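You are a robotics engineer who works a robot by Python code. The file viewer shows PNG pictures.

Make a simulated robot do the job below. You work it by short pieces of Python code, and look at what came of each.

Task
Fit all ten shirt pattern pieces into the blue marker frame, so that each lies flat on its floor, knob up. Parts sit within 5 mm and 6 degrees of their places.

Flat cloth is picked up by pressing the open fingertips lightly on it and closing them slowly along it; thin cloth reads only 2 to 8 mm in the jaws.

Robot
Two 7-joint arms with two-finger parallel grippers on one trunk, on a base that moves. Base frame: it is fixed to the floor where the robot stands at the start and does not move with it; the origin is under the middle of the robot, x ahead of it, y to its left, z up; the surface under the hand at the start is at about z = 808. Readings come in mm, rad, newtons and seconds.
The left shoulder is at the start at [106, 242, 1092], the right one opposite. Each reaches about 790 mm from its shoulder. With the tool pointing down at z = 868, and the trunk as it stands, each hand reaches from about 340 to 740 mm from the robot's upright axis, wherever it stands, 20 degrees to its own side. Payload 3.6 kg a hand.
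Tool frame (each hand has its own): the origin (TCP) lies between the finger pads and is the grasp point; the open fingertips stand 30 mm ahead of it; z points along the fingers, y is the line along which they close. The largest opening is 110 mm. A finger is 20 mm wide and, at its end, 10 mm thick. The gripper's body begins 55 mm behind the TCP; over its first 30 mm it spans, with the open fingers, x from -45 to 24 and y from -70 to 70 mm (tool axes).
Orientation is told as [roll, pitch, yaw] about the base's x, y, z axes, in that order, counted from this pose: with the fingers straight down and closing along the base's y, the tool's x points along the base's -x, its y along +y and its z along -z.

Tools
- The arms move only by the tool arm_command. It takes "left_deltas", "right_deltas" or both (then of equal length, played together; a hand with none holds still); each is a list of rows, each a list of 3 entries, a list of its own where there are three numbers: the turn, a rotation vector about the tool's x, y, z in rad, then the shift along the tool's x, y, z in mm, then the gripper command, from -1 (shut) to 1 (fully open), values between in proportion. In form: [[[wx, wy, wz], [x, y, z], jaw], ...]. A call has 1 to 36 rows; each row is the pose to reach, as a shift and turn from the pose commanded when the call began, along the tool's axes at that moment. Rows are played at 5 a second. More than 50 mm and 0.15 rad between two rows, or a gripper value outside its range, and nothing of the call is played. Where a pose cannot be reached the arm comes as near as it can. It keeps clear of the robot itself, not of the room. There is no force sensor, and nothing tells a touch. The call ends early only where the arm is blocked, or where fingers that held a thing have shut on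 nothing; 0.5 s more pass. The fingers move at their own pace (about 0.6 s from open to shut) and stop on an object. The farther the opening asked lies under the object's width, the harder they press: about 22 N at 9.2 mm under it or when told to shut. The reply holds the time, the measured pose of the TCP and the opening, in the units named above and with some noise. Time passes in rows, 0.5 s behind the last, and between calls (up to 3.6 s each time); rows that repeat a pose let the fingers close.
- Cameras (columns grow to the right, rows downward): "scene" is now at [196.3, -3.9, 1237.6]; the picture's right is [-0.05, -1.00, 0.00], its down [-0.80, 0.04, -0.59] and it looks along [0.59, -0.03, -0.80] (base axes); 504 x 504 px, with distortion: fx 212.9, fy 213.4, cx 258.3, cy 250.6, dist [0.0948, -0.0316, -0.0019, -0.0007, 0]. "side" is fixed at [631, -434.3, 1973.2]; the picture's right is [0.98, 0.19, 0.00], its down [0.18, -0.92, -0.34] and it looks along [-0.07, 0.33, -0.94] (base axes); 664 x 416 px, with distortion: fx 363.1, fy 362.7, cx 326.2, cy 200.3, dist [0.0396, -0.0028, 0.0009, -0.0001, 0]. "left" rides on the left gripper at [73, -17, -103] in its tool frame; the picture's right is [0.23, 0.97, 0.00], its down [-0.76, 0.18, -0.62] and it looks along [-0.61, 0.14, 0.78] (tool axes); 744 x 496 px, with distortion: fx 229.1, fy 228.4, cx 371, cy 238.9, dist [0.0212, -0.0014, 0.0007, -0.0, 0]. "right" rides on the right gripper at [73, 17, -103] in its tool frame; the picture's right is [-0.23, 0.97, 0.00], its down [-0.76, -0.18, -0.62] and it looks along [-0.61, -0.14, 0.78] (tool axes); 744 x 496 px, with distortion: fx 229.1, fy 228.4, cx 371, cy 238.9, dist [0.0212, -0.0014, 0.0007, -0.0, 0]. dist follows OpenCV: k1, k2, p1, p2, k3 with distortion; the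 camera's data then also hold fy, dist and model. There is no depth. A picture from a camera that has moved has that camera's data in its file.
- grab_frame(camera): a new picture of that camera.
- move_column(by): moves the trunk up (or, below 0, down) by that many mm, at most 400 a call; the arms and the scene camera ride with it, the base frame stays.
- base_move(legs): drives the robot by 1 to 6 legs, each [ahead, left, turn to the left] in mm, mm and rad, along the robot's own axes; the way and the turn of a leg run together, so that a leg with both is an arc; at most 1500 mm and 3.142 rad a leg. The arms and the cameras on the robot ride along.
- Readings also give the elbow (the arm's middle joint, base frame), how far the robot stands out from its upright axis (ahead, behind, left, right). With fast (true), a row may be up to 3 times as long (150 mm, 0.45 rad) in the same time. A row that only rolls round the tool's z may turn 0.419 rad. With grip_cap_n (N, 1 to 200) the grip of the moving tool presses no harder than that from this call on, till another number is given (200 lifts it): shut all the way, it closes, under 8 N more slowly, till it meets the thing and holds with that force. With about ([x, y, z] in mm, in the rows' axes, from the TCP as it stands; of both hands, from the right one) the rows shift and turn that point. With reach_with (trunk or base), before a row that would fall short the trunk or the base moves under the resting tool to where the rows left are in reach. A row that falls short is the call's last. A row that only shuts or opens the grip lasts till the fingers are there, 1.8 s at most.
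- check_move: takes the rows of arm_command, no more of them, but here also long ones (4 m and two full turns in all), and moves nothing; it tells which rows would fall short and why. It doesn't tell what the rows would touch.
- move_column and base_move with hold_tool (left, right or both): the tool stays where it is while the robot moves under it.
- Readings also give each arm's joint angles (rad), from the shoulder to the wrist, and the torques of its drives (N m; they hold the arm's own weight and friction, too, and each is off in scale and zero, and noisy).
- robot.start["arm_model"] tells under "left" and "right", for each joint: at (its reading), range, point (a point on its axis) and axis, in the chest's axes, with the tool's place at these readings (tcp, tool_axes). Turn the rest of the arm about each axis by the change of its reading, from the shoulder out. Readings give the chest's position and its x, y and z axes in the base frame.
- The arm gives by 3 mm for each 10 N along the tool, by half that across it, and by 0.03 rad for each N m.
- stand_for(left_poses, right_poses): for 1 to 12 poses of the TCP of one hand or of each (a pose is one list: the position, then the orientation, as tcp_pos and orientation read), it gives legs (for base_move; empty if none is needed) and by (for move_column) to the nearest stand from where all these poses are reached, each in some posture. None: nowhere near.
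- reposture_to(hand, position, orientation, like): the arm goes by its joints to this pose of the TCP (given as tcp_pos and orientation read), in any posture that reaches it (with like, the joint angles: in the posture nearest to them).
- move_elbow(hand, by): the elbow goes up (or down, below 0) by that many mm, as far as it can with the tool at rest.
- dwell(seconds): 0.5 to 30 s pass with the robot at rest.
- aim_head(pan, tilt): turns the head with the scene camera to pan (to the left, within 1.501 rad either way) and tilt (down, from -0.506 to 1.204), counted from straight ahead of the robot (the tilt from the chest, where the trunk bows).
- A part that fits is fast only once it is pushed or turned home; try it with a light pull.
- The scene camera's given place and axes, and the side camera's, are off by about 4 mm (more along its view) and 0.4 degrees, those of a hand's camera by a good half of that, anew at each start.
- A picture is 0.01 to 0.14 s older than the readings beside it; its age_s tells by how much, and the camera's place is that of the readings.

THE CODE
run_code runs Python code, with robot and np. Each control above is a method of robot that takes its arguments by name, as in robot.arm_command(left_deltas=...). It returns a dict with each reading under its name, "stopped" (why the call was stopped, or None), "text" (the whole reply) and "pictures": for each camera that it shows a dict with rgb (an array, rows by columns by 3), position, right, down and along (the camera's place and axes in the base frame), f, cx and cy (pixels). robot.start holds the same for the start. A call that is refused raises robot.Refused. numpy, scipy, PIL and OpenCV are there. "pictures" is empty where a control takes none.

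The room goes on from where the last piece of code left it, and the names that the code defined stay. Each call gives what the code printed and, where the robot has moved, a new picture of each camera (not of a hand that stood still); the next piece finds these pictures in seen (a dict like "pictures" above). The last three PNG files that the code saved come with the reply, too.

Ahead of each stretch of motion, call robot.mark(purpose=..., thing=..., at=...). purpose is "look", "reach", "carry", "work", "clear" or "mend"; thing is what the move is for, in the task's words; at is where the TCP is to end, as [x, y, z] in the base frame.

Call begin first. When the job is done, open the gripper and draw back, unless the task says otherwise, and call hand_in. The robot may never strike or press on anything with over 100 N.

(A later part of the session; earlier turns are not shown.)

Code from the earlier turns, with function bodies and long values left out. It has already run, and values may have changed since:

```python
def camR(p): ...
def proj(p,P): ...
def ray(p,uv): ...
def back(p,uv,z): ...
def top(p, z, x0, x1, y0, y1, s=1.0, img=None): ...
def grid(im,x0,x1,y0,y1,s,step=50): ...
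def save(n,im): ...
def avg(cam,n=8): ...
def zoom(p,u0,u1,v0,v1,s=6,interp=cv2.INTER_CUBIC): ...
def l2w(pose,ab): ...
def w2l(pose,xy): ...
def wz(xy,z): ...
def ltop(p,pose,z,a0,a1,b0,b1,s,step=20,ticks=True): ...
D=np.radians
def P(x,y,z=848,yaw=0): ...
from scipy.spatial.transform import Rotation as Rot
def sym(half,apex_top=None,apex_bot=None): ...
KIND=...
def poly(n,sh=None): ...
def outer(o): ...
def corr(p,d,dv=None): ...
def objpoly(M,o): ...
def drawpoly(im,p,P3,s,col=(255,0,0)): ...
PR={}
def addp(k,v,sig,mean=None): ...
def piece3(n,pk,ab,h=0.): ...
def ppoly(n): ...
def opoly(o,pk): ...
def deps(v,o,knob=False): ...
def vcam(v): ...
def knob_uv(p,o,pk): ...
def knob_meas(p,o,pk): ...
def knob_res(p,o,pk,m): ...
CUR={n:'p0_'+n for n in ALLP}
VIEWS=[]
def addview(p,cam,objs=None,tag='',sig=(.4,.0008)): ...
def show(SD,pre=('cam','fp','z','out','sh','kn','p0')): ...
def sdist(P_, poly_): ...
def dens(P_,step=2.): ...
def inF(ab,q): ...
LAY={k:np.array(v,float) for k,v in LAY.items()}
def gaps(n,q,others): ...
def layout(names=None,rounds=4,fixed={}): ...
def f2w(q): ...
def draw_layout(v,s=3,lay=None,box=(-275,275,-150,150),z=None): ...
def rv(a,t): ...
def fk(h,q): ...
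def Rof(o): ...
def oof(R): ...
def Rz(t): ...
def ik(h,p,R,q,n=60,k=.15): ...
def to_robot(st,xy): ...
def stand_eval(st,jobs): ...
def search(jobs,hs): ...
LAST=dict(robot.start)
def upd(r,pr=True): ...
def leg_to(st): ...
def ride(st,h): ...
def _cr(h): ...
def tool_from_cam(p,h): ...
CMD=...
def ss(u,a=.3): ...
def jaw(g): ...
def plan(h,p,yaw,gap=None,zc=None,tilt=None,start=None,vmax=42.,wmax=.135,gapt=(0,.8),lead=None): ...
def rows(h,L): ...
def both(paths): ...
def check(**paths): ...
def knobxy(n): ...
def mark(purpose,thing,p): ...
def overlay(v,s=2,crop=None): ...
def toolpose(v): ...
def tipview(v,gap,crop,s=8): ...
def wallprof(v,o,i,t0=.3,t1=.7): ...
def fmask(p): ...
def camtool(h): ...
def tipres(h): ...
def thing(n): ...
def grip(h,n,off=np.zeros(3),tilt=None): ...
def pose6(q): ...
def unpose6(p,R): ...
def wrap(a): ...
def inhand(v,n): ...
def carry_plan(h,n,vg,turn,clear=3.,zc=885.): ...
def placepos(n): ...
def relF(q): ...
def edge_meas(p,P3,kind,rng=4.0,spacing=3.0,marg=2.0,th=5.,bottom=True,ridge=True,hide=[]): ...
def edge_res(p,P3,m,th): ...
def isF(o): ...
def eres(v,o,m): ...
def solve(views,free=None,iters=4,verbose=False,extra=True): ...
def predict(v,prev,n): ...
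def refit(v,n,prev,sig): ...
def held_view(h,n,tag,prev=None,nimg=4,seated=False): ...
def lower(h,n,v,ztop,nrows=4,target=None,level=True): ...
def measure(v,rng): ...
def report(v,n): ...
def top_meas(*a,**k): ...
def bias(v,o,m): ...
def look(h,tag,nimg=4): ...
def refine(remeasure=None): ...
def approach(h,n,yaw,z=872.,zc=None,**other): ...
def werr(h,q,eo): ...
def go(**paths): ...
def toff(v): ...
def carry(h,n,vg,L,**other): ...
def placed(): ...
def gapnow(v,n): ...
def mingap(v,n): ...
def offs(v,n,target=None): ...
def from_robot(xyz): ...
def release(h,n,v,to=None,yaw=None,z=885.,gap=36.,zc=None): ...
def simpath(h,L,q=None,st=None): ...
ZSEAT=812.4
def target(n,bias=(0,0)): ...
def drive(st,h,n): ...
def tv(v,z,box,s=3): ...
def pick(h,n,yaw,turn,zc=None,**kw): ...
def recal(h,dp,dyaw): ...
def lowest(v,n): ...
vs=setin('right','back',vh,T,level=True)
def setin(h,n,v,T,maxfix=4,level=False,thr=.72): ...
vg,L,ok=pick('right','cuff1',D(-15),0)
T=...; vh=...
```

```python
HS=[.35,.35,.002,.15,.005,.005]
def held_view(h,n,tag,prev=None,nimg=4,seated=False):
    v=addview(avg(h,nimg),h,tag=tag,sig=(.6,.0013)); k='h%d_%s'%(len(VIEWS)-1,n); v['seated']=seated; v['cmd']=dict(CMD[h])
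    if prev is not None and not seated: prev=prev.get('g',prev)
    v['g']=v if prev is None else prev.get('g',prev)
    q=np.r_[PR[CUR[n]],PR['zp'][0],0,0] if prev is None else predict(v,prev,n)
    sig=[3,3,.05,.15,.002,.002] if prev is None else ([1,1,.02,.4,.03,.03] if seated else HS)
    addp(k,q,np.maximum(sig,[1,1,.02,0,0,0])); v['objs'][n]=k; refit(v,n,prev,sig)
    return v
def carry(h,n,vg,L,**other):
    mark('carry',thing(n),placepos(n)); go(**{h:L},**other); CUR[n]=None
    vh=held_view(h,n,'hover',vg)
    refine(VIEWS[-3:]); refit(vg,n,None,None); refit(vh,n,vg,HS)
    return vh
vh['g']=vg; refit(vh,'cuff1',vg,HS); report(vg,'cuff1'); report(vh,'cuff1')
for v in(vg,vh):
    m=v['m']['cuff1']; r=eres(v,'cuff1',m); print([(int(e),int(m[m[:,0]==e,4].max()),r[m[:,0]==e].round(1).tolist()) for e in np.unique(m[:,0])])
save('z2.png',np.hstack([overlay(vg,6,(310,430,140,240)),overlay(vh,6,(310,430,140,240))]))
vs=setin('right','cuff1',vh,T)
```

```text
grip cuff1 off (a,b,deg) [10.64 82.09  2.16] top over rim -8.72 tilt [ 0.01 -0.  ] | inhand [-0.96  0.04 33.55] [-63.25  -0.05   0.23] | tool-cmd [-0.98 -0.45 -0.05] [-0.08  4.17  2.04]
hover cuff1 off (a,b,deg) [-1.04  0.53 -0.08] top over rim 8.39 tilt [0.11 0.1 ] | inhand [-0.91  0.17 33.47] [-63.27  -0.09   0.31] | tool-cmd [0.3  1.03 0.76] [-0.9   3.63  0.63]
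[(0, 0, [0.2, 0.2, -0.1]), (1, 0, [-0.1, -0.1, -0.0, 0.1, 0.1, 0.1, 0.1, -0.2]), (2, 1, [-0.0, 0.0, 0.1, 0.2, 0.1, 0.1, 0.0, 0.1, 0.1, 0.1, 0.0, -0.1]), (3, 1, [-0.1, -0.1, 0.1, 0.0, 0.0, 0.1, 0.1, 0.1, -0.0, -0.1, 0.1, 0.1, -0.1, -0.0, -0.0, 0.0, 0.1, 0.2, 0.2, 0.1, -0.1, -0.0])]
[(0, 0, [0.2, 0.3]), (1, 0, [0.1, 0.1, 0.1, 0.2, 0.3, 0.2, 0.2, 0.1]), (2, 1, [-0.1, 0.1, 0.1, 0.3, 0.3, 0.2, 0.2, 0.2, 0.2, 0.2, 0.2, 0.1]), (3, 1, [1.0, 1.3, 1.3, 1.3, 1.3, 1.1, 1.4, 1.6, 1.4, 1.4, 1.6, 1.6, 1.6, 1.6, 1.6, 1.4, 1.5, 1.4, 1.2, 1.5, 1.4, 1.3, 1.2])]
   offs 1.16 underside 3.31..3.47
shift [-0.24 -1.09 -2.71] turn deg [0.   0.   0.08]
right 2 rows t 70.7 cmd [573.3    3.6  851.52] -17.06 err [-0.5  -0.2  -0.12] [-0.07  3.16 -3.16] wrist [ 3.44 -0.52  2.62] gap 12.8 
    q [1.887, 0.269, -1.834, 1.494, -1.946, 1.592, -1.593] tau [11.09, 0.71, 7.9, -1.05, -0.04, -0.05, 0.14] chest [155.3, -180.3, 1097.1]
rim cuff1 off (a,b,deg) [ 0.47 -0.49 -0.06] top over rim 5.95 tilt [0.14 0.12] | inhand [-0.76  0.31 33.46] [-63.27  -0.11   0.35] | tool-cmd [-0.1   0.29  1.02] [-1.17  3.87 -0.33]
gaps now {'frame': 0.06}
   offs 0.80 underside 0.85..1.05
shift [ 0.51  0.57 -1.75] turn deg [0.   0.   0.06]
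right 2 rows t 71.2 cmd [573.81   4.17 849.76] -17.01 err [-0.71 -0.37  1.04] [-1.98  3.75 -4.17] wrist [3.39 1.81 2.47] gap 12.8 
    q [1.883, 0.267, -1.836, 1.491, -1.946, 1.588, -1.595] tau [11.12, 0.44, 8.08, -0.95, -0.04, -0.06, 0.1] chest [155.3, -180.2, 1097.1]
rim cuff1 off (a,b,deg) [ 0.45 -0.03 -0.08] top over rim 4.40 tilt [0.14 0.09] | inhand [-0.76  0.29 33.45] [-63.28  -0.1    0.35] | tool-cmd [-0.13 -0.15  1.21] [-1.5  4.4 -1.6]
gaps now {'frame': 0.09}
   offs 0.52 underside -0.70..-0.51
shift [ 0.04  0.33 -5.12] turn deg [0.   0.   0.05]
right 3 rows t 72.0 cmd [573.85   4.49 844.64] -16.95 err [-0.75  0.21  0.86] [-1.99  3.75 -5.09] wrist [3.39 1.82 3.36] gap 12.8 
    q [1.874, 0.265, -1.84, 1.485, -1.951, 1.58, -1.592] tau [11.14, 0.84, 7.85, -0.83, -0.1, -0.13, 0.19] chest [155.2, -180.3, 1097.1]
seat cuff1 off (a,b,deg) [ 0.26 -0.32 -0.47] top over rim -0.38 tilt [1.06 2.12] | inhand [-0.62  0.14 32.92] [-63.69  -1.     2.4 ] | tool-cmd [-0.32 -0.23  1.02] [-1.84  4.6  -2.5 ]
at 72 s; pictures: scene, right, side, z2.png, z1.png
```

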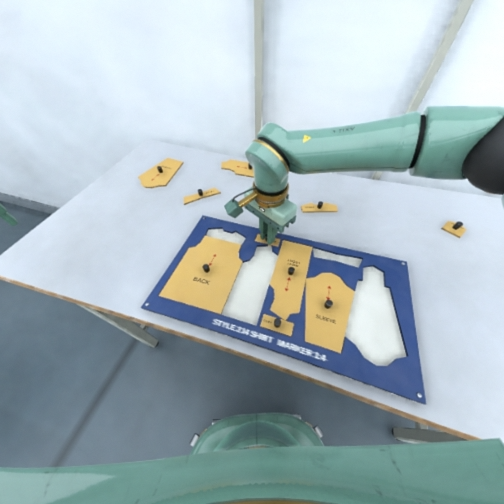

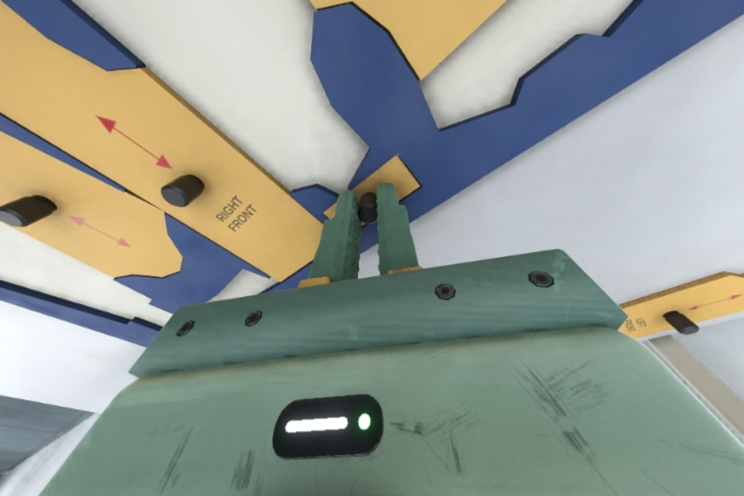

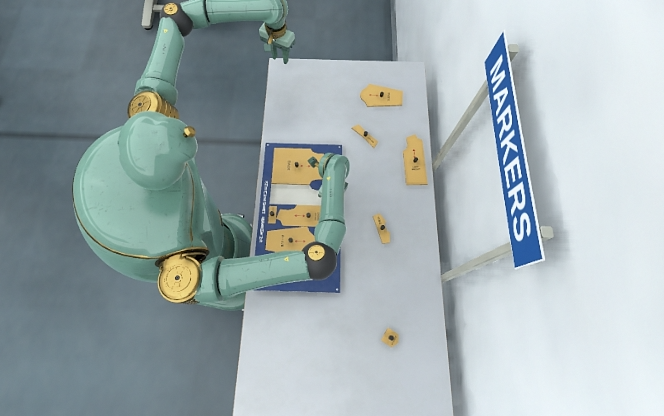

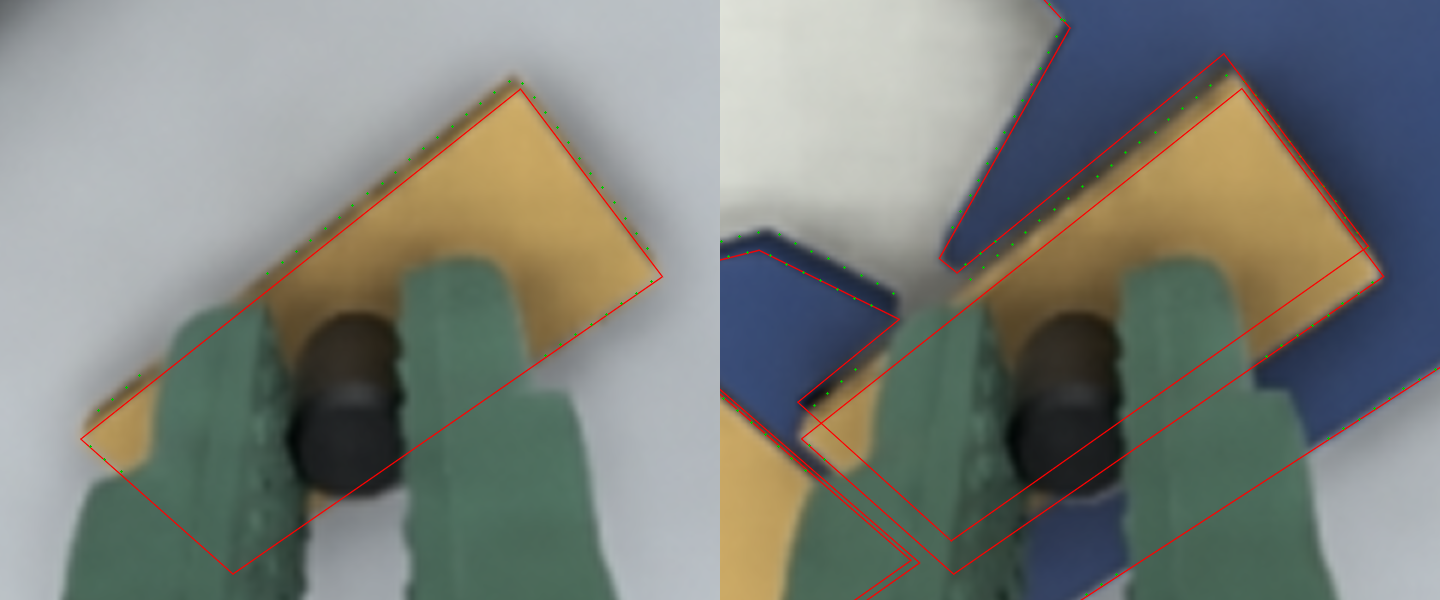

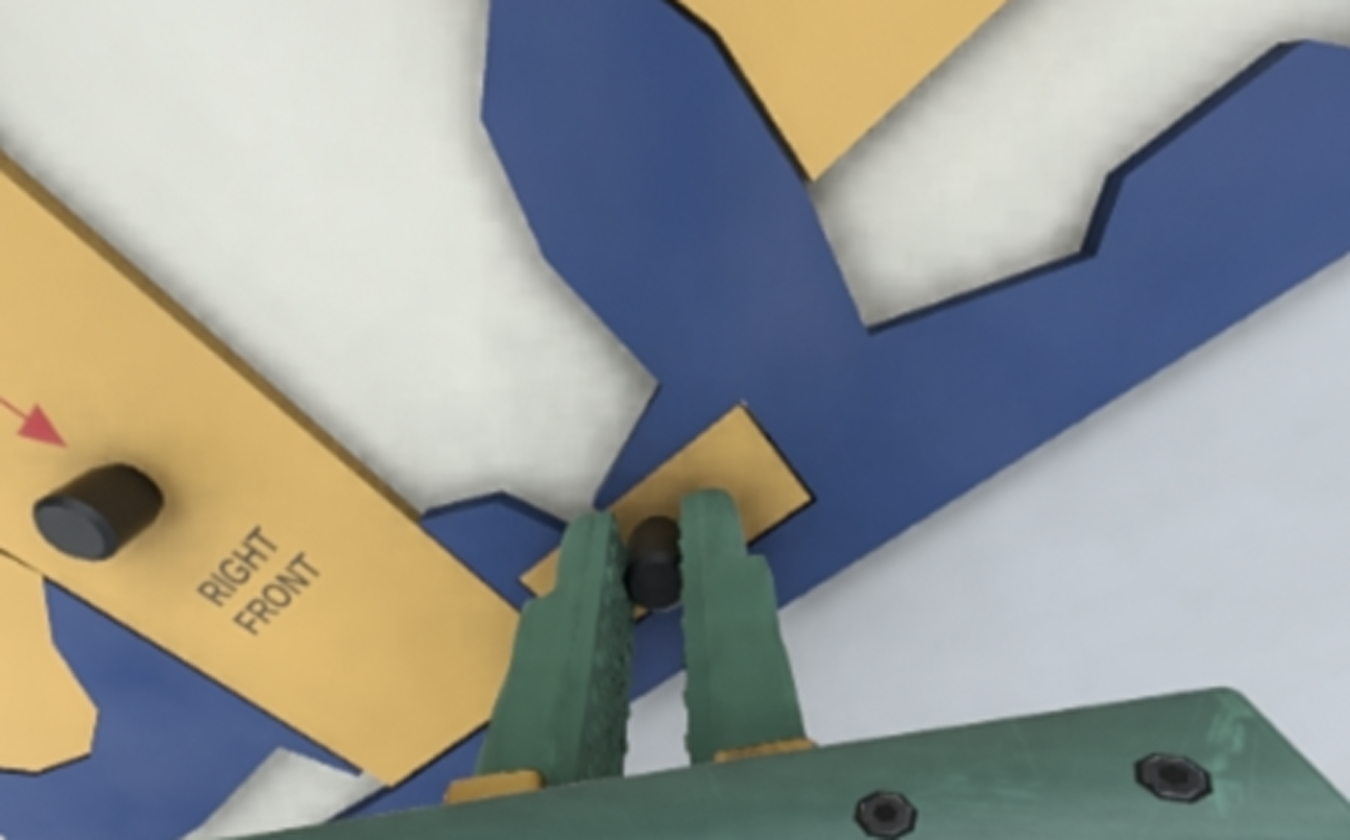

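```python
_measure=measure
def measure(v,rng):
    _measure(v,rng)
    if v['tag']!='grip':
        for o,pk in v['objs'].items():
            if pk and pk[0]=='h' and o in v['m']:
                m=v['m'][o]; m=m[m[:,4]!=1]
                if len(m)>=3: v['m'][o]=m
                else: del v['m'][o]
refit(vs,'cuff1',vg,HS); report(vs,'cuff1')
recal('right',np.array([0,0,.5]),0)
release('right','cuff1',vs)
def pick(h,n,yaw,turn,zc=None,**kw):
    vp=approach(h,n,yaw,zc=zc,**kw); SD=refine([vp])
    print(n,PR[CUR[n]]*[1,1,57.296],'knob',knobxy(n),n in vp['k'],'shape',PR['sh_'+KIND[n]],'toff',toff(vp))
    save('z2.png',overlay(vp,3,(120,620,10,310)))
    assert np.linalg.norm(knobxy(n)-CMD[h]['p'][:2])<4 and len(vp['m'].get(n,[]))>20
    grip(h,n,toff(vp)*[.6,.6,0])
    vg=held_view(h,n,'grip'); report(vg,n)
    assert 11<LAST[h+'_finger_gap']<14.5
    L=carry_plan(h,n,vg,turn,clear=2.2); r=check(**{h:L})
    return vg,L,'every row is in reach' in r['text']
vg,L,ok=pick('right','yoke',D(5),D(-18))
if ok:
    vh=carry('right','yoke',vg,L); layout(['yoke'],rounds=1); T=target('yoke'); report(vh,'yoke'); gapnow(vh,'yoke')
    save('z1.png',overlay(vh,2,(0,744,0,400)))
```

```text
seat cuff1 off (a,b,deg) [ 0.27 -0.21 -0.1 ] top over rim -0.91 tilt [0.07 0.13] | inhand [-0.72  0.19 33.45] [-63.3   -0.01   0.41] | tool-cmd [-0.32 -0.23  1.01] [-1.84  4.6  -2.5 ]
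right 5 rows t 73.7 cmd [573.85   4.49 885.  ] -16.95 err [-2.25 -1.69 -0.6 ] [-1.4   5.66 -5.09] wrist [5.61 0.72 3.62] gap 36.0 
    q [1.95, 0.278, -1.817, 1.51, -1.911, 1.642, -1.618] tau [11.11, 0.24, 8.04, -2.36, -0.02, 0.01, 0.09] chest [155.2, -180.3, 1097.1]
right 8 rows t 75.8 cmd [758.86 -74.82 872.  ] 5.0 err [ 0.84 -0.28 -2.3 ] [0.2  9.05 2.73] wrist [ 5.71  5.73 -6.75] gap 36.0 
    q [1.909, 0.368, -1.932, 0.948, -1.784, 1.635, -2.67] tau [13.52, 0.41, 6.3, -1.76, -0.08, -0.1, 0.16] chest [155.3, -180.3, 1097.1]
pre_yoke tool-cmd [ 0.45 -1.08 -3.  ] [ 0.3  10.51  3.75]
n 37604 mad 0.109
yoke [760.36 -74.07  27.39] knob [758.94 -74.8 ] True shape [ 49.69 -17.41  52.54   6.94  19.38  19.54  11.85  11.7 ] toff [ 0.32 -1.14 -2.98]
right 5 rows t 77.5 cmd [758.75 -74.12 838.5 ] 5.0 err [-0.85  0.92 -2.  ] [2.72 3.26 3.73] wrist [ 4.69 -0.93 -4.44] gap 12.4 
    q [1.847, 0.354, -1.927, 0.927, -1.792, 1.569, -2.642] tau [12.59, 0.07, 5.58, -2.44, 0.02, 0.02, 0.12] chest [155.4, -180.3, 1097.1]
grip yoke off (a,b,deg) [215.71 185.6   17.57] top over rim -8.69 tilt [ 0.05 -0.02] | inhand [-2.14  0.63 32.33] [-67.88  -0.21   0.07] | tool-cmd [-0.33  0.11 -1.84] [1.79 2.73 2.77]
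14 rows: every row is in reach
right 14 rows t 80.6 cmd [538.94 107.96 852.54] -12.57 err [-1.54 -1.56 -0.14] [-3.15 -0.32  0.35] wrist [-1.81  4.12 -2.01] gap 12.4 
    q [1.868, -0.105, -1.855, 1.047, -1.855, 1.613, -1.763] tau [11.62, 1.08, 6.95, -1.67, -0.02, -0.1, 0.19] chest [155.2, -180.2, 1097.1]
n 38969 mad 0.111
yoke [-171.63   91.7 ] {'frame': np.float64(0.3), 'back': np.float64(0.7)}
target off [0.01 0.02 0.05] {'frame': 0.35, 'back': 0.55}
hover yoke off (a,b,deg) [ 1.39 -0.91 -0.23] top over rim 7.93 tilt [0.59 0.07] | inhand [-2.12  0.82 32.2 ] [-67.94  -0.44   0.09] | tool-cmd [-0.89 -1.53  0.53] [-2.69 -0.04 -0.09]
gaps now {'frame': -1.13, 'back': -0.6}
at 81 s; pictures: scene, right, side, z2.png, z1.png
```

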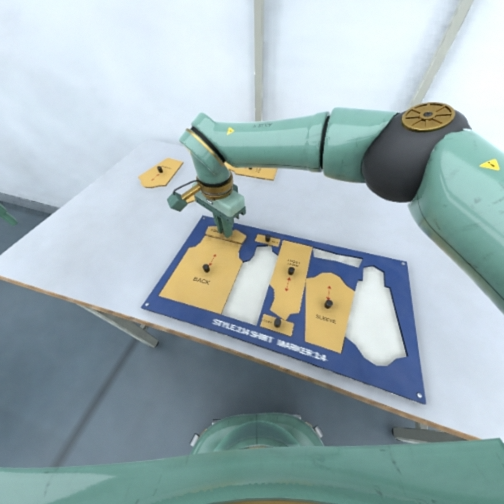

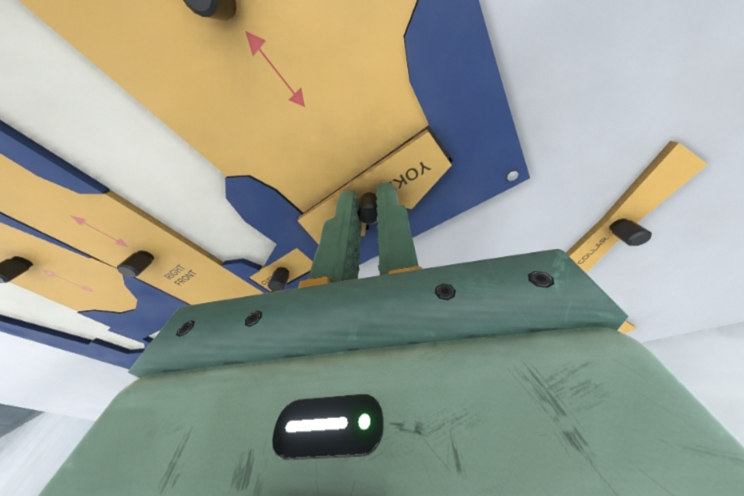

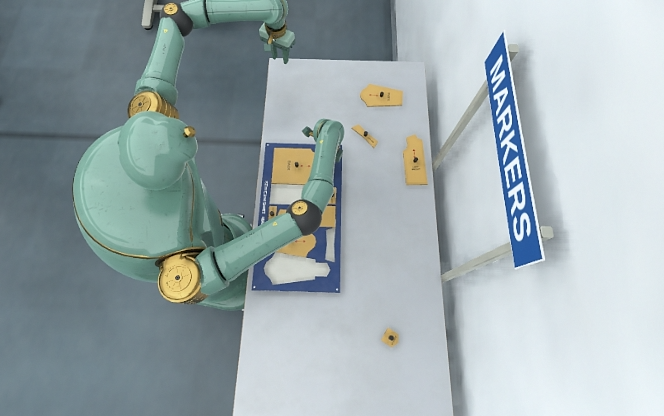

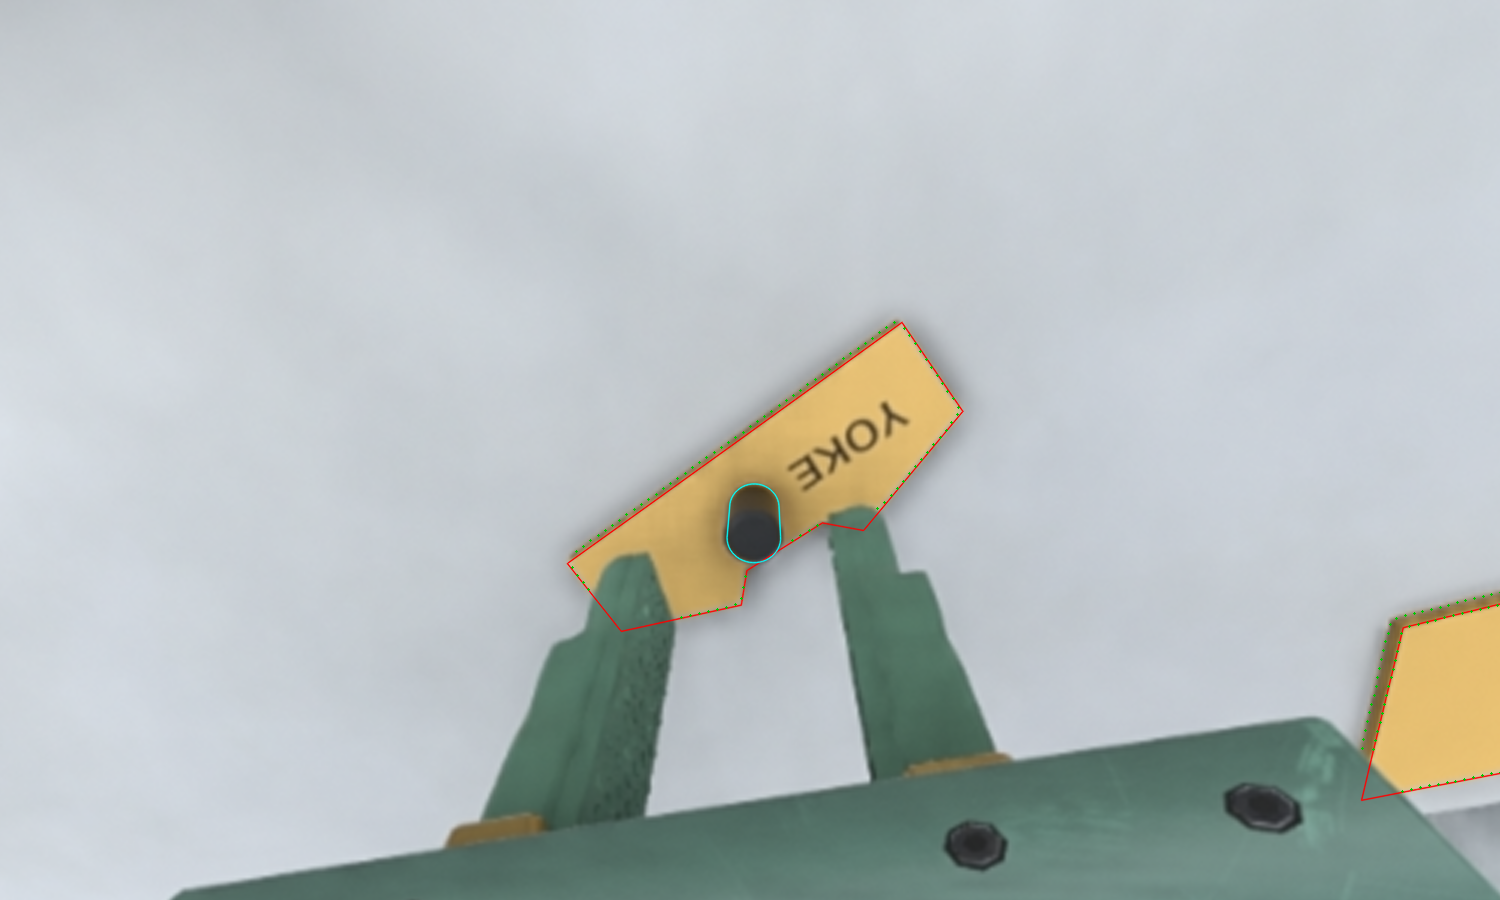

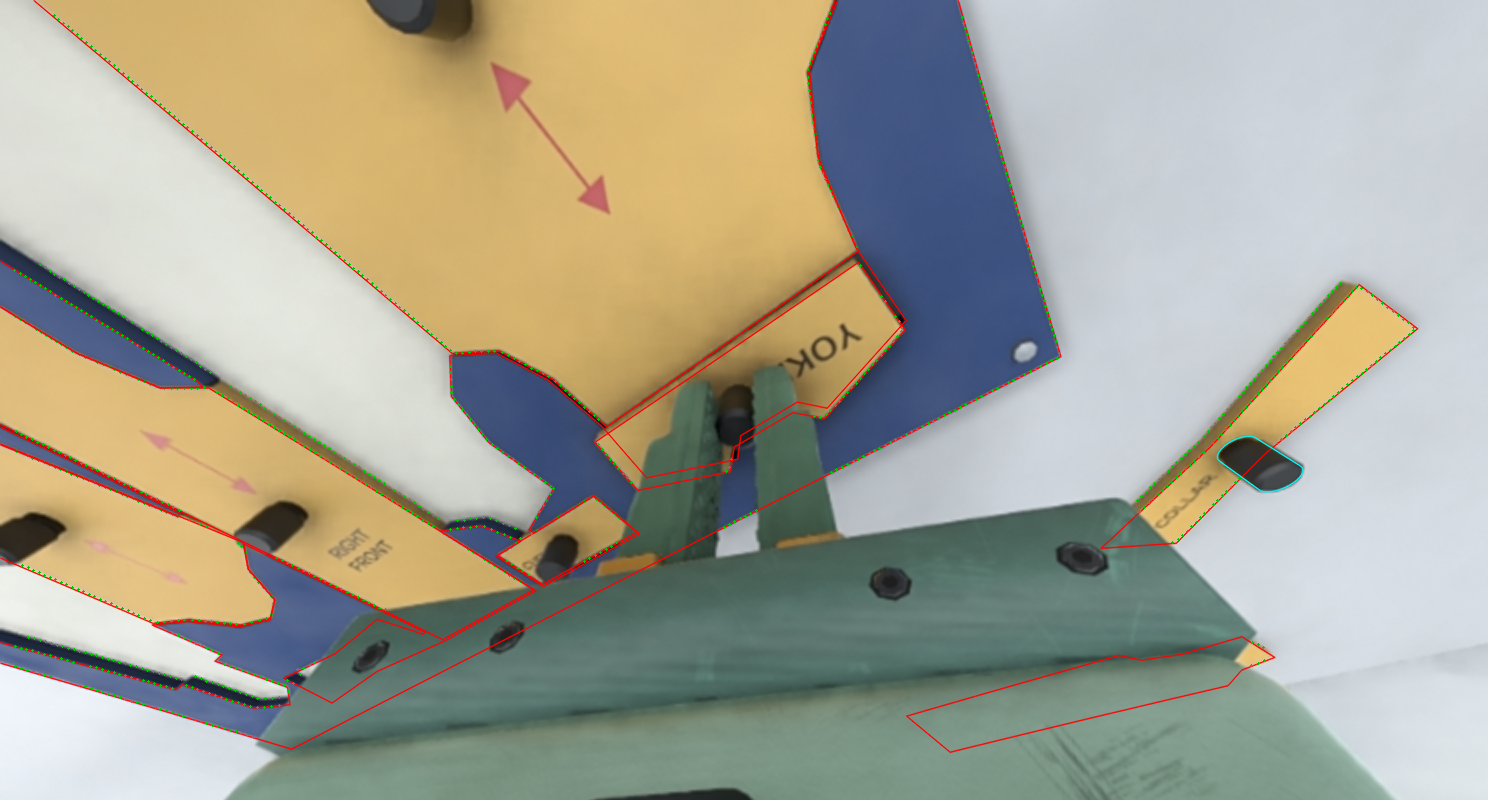

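```python
vs=setin('right','yoke',vh,T)
print({n:(q-LAY[n])[:2] for n,q in placed().items()})
```

```text
offs 1.92 underside 2.40..3.48
shift [ 0.69  1.51 -1.8 ] turn deg [0.   0.   0.27]
right 2 rows t 81.4 cmd [539.62 109.47 850.74] -12.29 err [-1.32 -0.87 -0.84] [-1.19 -0.76 -4.41] wrist [-1.37  1.6   3.91] gap 12.4 
    q [1.861, -0.117, -1.857, 1.021, -1.854, 1.613, -1.777] tau [11.61, 0.28, 6.59, -1.95, 0.07, 0.04, 0.12] chest [155.2, -180.2, 1097.1]
rim yoke off (a,b,deg) [-0.44  0.45 -0.21] top over rim 5.46 tilt [0.53 0.07] | inhand [-2.15  0.75 32.22] [-67.94  -0.4    0.09] | tool-cmd [-0.56 -0.95 -0.12] [-2.38 -0.08 -4.54]
gaps now {'frame': -0.17, 'back': 0.76}
   offs 0.86 underside -0.02..0.96
shift [-0.34 -0.53 -0.88] turn deg [0.   0.   0.26]
right 2 rows t 81.8 cmd [539.28 108.94 849.87] -12.04 err [-0.88 -1.54  1.43] [-3.7   1.81 -0.88] wrist [ 0.14  4.69 -1.51] gap 12.4 
    q [1.861, -0.115, -1.859, 1.026, -1.854, 1.611, -1.782] tau [11.48, 0.97, 6.52, -2.09, 0.02, 0.05, 0.16] chest [155.3, -180.2, 1097.1]
rim yoke off (a,b,deg) [0.02 0.46 0.26] top over rim 4.67 tilt [0.61 0.07] | inhand [-2.04  0.85 32.17] [-67.96  -0.47   0.1 ] | tool-cmd [-0.04 -1.   -0.07] [-2.6   0.14 -0.48]
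gaps now {'frame': -0.05, 'back': 1.05}
   offs 0.63 underside -0.88..0.24
shift [-0.3  -0.04 -5.22] turn deg [ 0.    0.   -0.15]
right 3 rows t 82.6 cmd [538.98 108.9  844.65] -12.19 err [-2.18 -1.3   1.35] [-3.7   1.82  1.72] wrist [ 0.16  4.67 -4.09] gap 12.4 
    q [1.85, -0.119, -1.861, 1.021, -1.857, 1.602, -1.777] tau [11.7, 0.55, 6.36, -1.74, 0.05, -0.1, 0.12] chest [155.2, -180.4, 1097.1]
seat yoke off (a,b,deg) [-0.35 -0.36  0.21] top over rim -0.20 tilt [0.44 0.16] | inhand [-2.53  0.53 32.25] [-68.01  -0.3    0.22] | tool-cmd [-1.   -0.33  0.35] [-2.66  0.61  2.08]
{'back': array([-0.27,  0.07]), 'rf': array([ 0.19, -0.22]), 'slA': array([-0.43,  0.18]), 'cuff1': array([ 0.2 , -0.41]), 'cuff2': array([0.3 , 0.41])}
at 83 s; pictures: scene, right, side, z1.png
```

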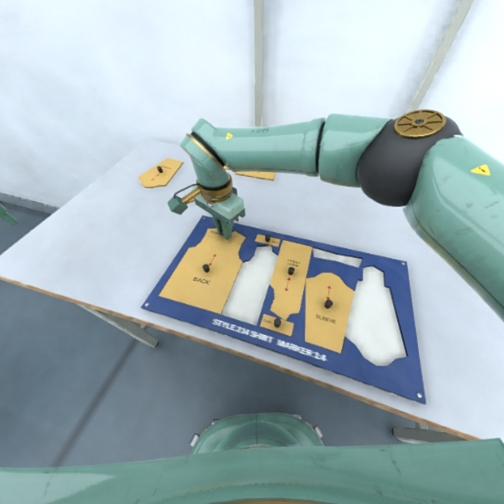

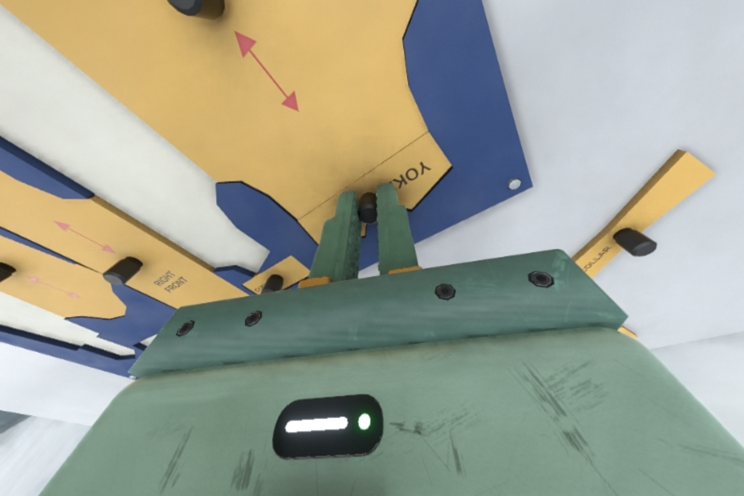

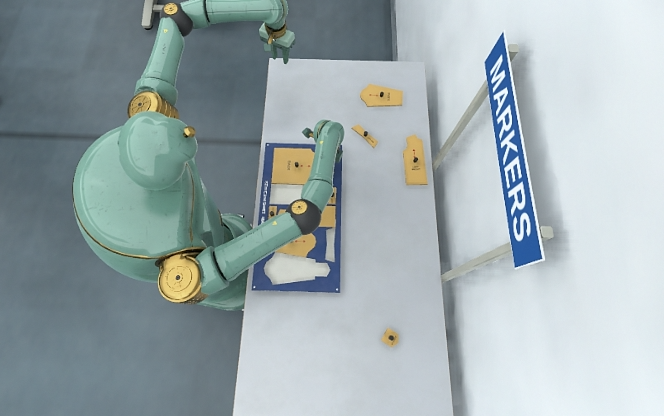

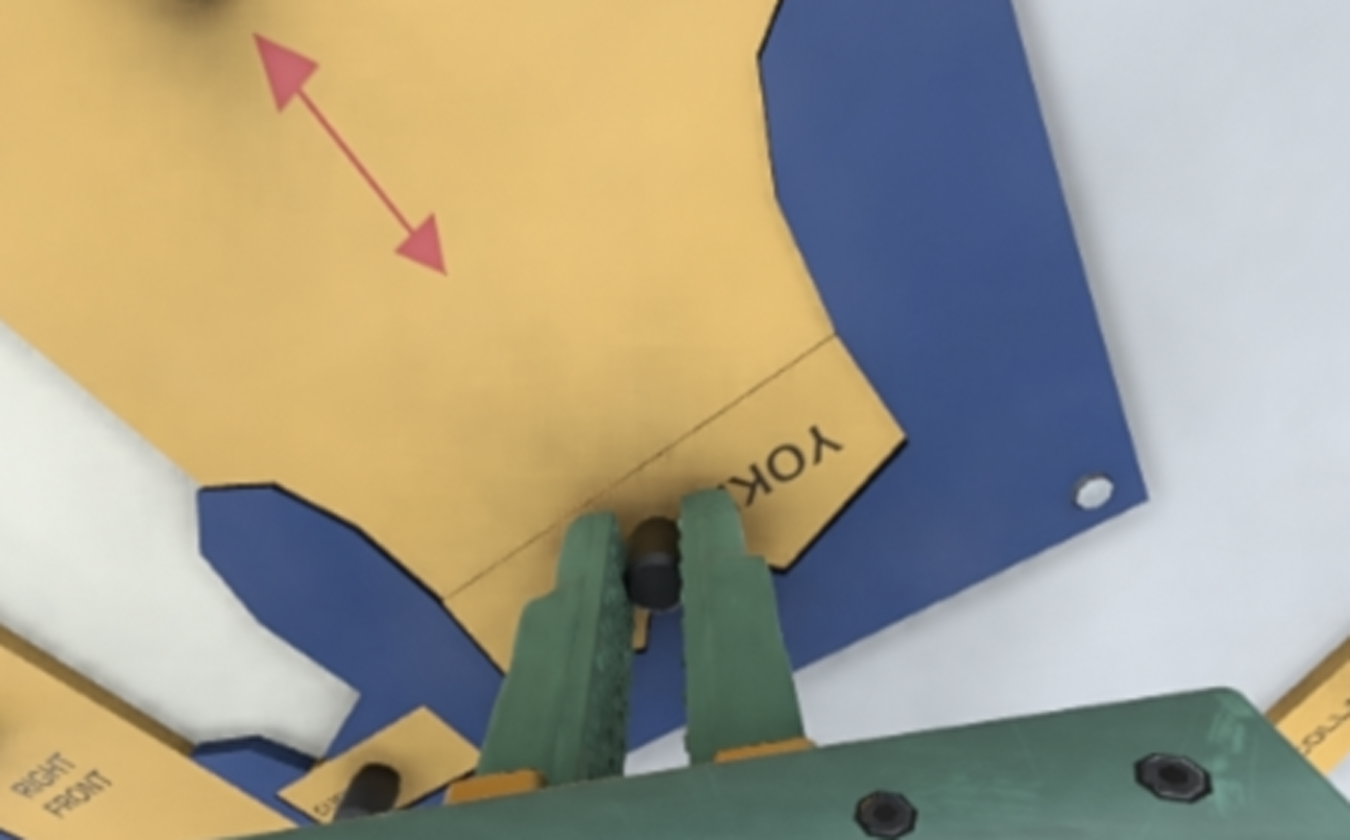

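```python
recal('right',np.array([-.5,-.5,0]),0)
release('right','yoke',vs)
r=check(right=plan('right',np.r_[knobxy('pocket'),872],D(-52),gap=36)); assert 'every row' in r['text']
print(simpath('right',plan('right',np.r_[knobxy('pocket'),872],D(-52),gap=36))[-1])
vg,L,ok=pick('right','pocket',D(-52),D(31))
if ok:
    vh=carry('right','pocket',vg,L); layout(['pocket'],rounds=1); T=target('pocket',(0,.2)); report(vh,'pocket'); gapnow(vh,'pocket')
    save('z1.png',overlay(vh,2,(0,744,0,400)))
```

```text
right 5 rows t 84.2 cmd [538.48 108.4  885.  ] -12.19 err [-0.08  1.2  -0.6 ] [0.28 6.08 1.72] wrist [ 6.5  -0.8  -2.49] gap 35.3 
    q [1.927, -0.106, -1.838, 1.044, -1.826, 1.662, -1.803] tau [11.65, 0.89, 6.5, -2.04, 0.02, 0.1, 0.07] chest [155.1, -180.2, 1097.1]
21 rows: every row is in reach
[ 1.98  1.05 -1.99  1.08 -1.86  1.65 -2.22  0.  ]
right 21 rows t 88.9 cmd [ 832.65 -407.3   872.  ] -52.0 err [ 0.05  0.4  -0.7 ] [-0.98  9.38 -0.41] wrist [-1.13 11.45 -5.12] gap 35.3 
    q [1.988, 1.054, -1.988, 1.08, -1.866, 1.66, -2.231] tau [9.38, -1.32, 6.98, -1.41, -0.02, -0.01, 0.13] chest [154.3, -179.7, 1096.2]
pre_pocket tool-cmd [ 1.64 -0.01 -1.24] [-1.01  7.11 -1.94]
n 42179 mad 0.115
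pocket [ 832.73 -407.34  -21.19] knob [ 832.59 -407.28] True shape [ 21.56 -21.53  21.54  14.93  25.71] toff [ 1.55  0.07 -1.17]
right 5 rows t 90.5 cmd [ 831.65 -407.33  838.5 ] -52.0 err [-1.25  0.43 -1.  ] [-1.68  3.76  3.57] wrist [-1.77  5.31 -5.78] gap 12.7 
    q [1.901, 1.054, -1.967, 1.08, -1.838, 1.567, -2.189] tau [8.94, -0.24, 6.64, -2.27, -0.02, 0.05, 0.09] chest [154.1, -179.7, 1096.3]
grip pocket off (a,b,deg) [196.95 212.44 -30.76] top over rim -8.71 tilt [-0.01  0.  ] | inhand [-1.71  0.14 33.63] [-59.09   0.23   0.25] | tool-cmd [ 0.29  0.69 -0.73] [-1.9   5.32  0.83]
14 rows: every row is in reach
right 14 rows t 93.6 cmd [ 588.77 -249.06  853.68] -21.24 err [-0.47 -0.54 -2.08] [-2.47  7.41 -4.32] wrist [6.45 3.   1.33] gap 12.7 
    q [2.005, 1.093, -1.969, 2.18, -2.093, 1.595, -1.648] tau [7.3, -0.43, 7.09, 0.02, -0.04, -0.03, 0.16] chest [156.0, -181.1, 1095.4]
n 43150 mad 0.115
pocket [189.44  79.77] {'frame': np.float64(0.5), 'slB': np.float64(0.5)}
target off [-0.   0.2 -0. ] {'frame': 0.28, 'slB': 0.69}
hover pocket off (a,b,deg) [ 0.42  0.15 -0.32] top over rim 6.36 tilt [-0.13 -0.37] | inhand [-1.78  0.11 33.68] [-59.06   0.27   0.13] | tool-cmd [ 0.17 -0.34 -0.79] [-3.74  8.37 -5.28]
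gaps now {'frame': 0.15}
at 94 s; pictures: scene, right, side, z2.png, z1.png
```

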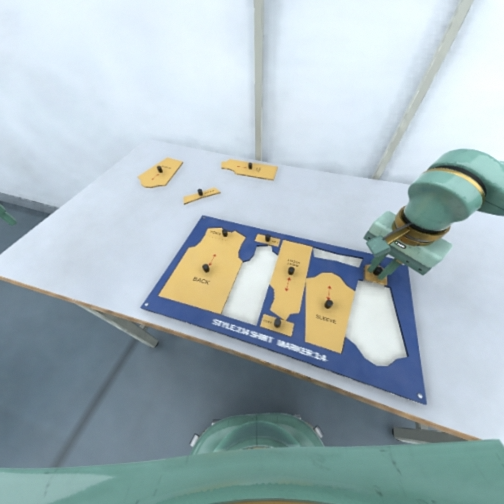

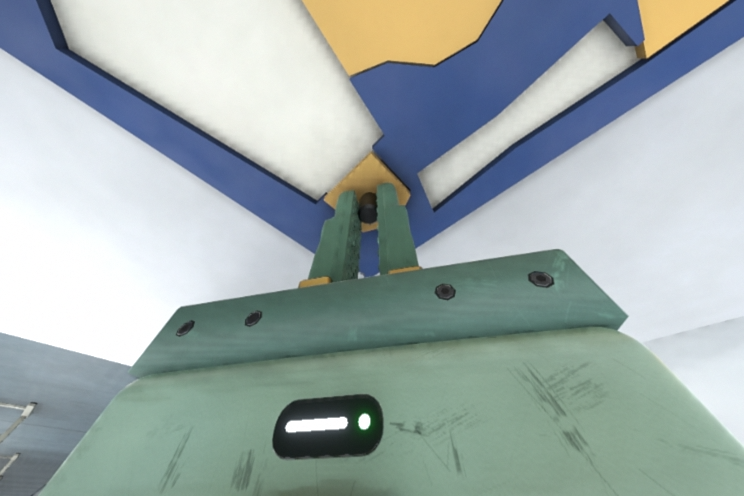

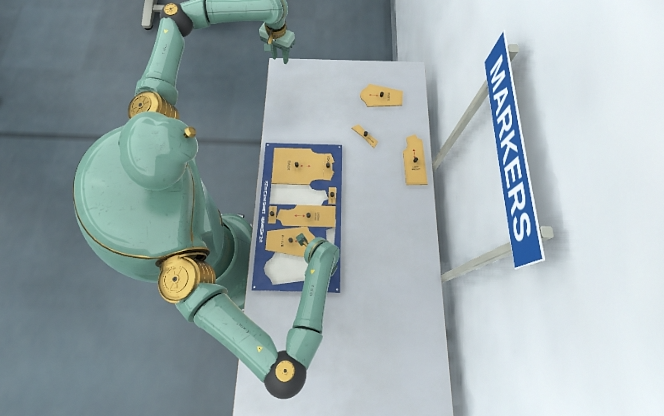

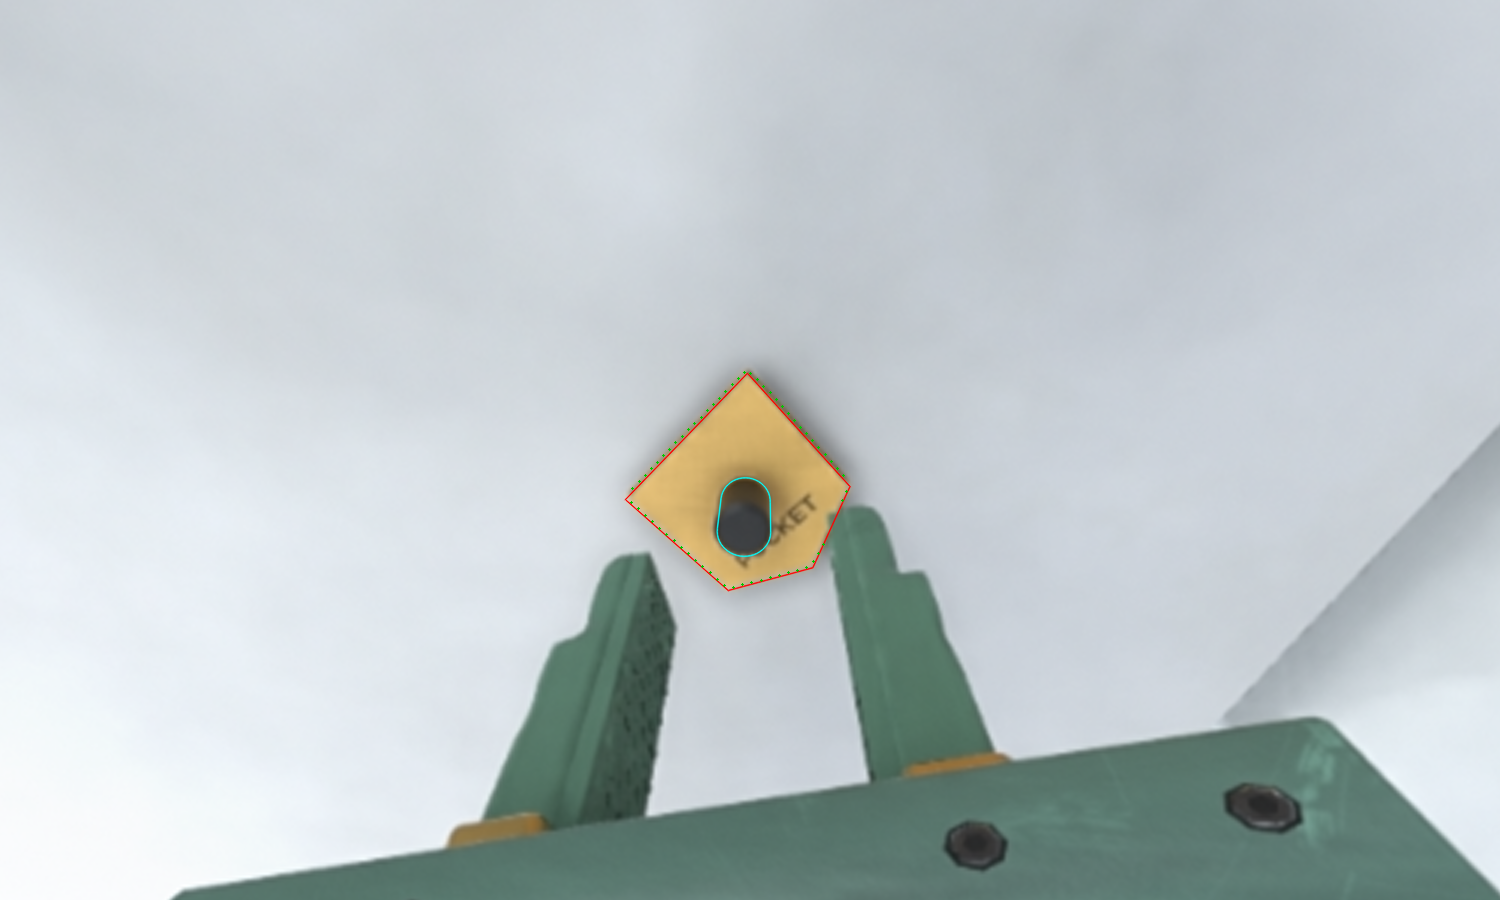

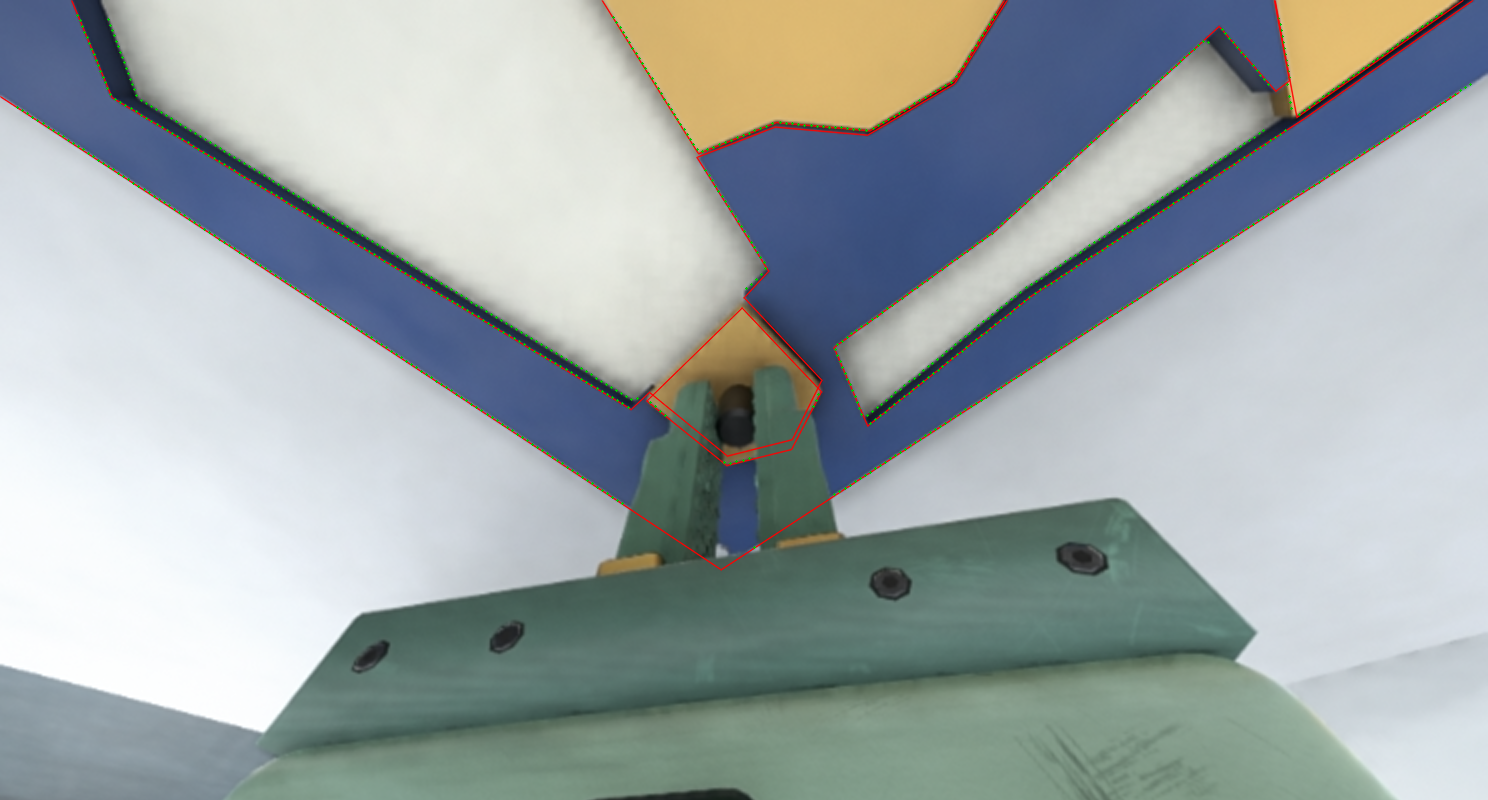

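```python
def lower(h,n,v,ztop,nrows=4,target=None,level=True,snug=(0,0)):
    q=PR[v['objs'][n]]; T=f2w(LAY[n] if target is None else target); pp,Rp=pose6(q); t,R=toolpose(v); c=CMD[h]
    pt,Rt=pose6(np.r_[T,ztop,0,0]); w=Rot.from_matrix(Rt@Rp.T).as_rotvec()
    if not level: w[:2]=0
    dR=Rot.from_rotvec(w).as_matrix(); dp=pt+dR@(t-pp)-t; L=[]; sn=np.r_[l2w([0,0,PR['fp'][2]],snug),0]
    for i in range(nrows):
        u=min(1,(i+1)/max(1,nrows//3)); uz=ss((i+1)/nrows,.4)
        L.append(dict(p=c['p']+dp*[u,u,uz]+sn*(i==nrows-1),R=Rot.from_rotvec(w*u).as_matrix()@c['R'],yaw=c['yaw']+w[2]*u,gap=c['gap']))
    print('shift',dp,'turn deg',np.degrees(w)); return go(**{h:L})
mark('carry',thing('pocket'),placepos('pocket'))
lower('right','pocket',vh,ZSEAT,nrows=4,target=LAY['pocket']+[.1,-.3,-.002],level=False,snug=(0,1.1))
vs=held_view('right','pocket','seat',vh,seated=True); report(vs,'pocket'); refit(vs,'pocket',vg,HS); report(vs,'pocket')
save('z1.png',zoom(vs['p'],250,500,100,290,5))
```

```text
shift [-0.5   0.23 -6.8 ] turn deg [0.   0.   0.21]
right 4 rows t 94.8 cmd [ 589.35 -248.65  846.87] -21.03 err [ 0.25 -0.05 -0.07] [-0.22  2.23  1.03] wrist [ 2.22  0.21 -1.68] gap 12.7 
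    q [1.991, 1.093, -1.974, 2.182, -2.11, 1.576, -1.641] tau [7.64, -0.31, 7.41, 0.37, -0.18, -0.04, 0.15] chest [156.0, -181.0, 1095.4]
seat pocket off (a,b,deg) [-0.57 -0.15  0.41] top over rim 0.68 tilt [0.67 0.6 ] | inhand [-0.81  0.14 33.21] [-58.83  -0.69   0.67] | tool-cmd [-0.22 -0.34 -0.14] [ 0.07  1.23 -0.22]
seat pocket off (a,b,deg) [-0.43  0.23  0.19] top over rim 0.24 tilt [0.05 0.16] | inhand [-1.21  0.21 33.63] [-59.05  -0.07   0.24] | tool-cmd [-0.22 -0.35 -0.15] [ 0.19  1.33 -0.22]
at 95 s; pictures: scene, right, side, z1.png
```

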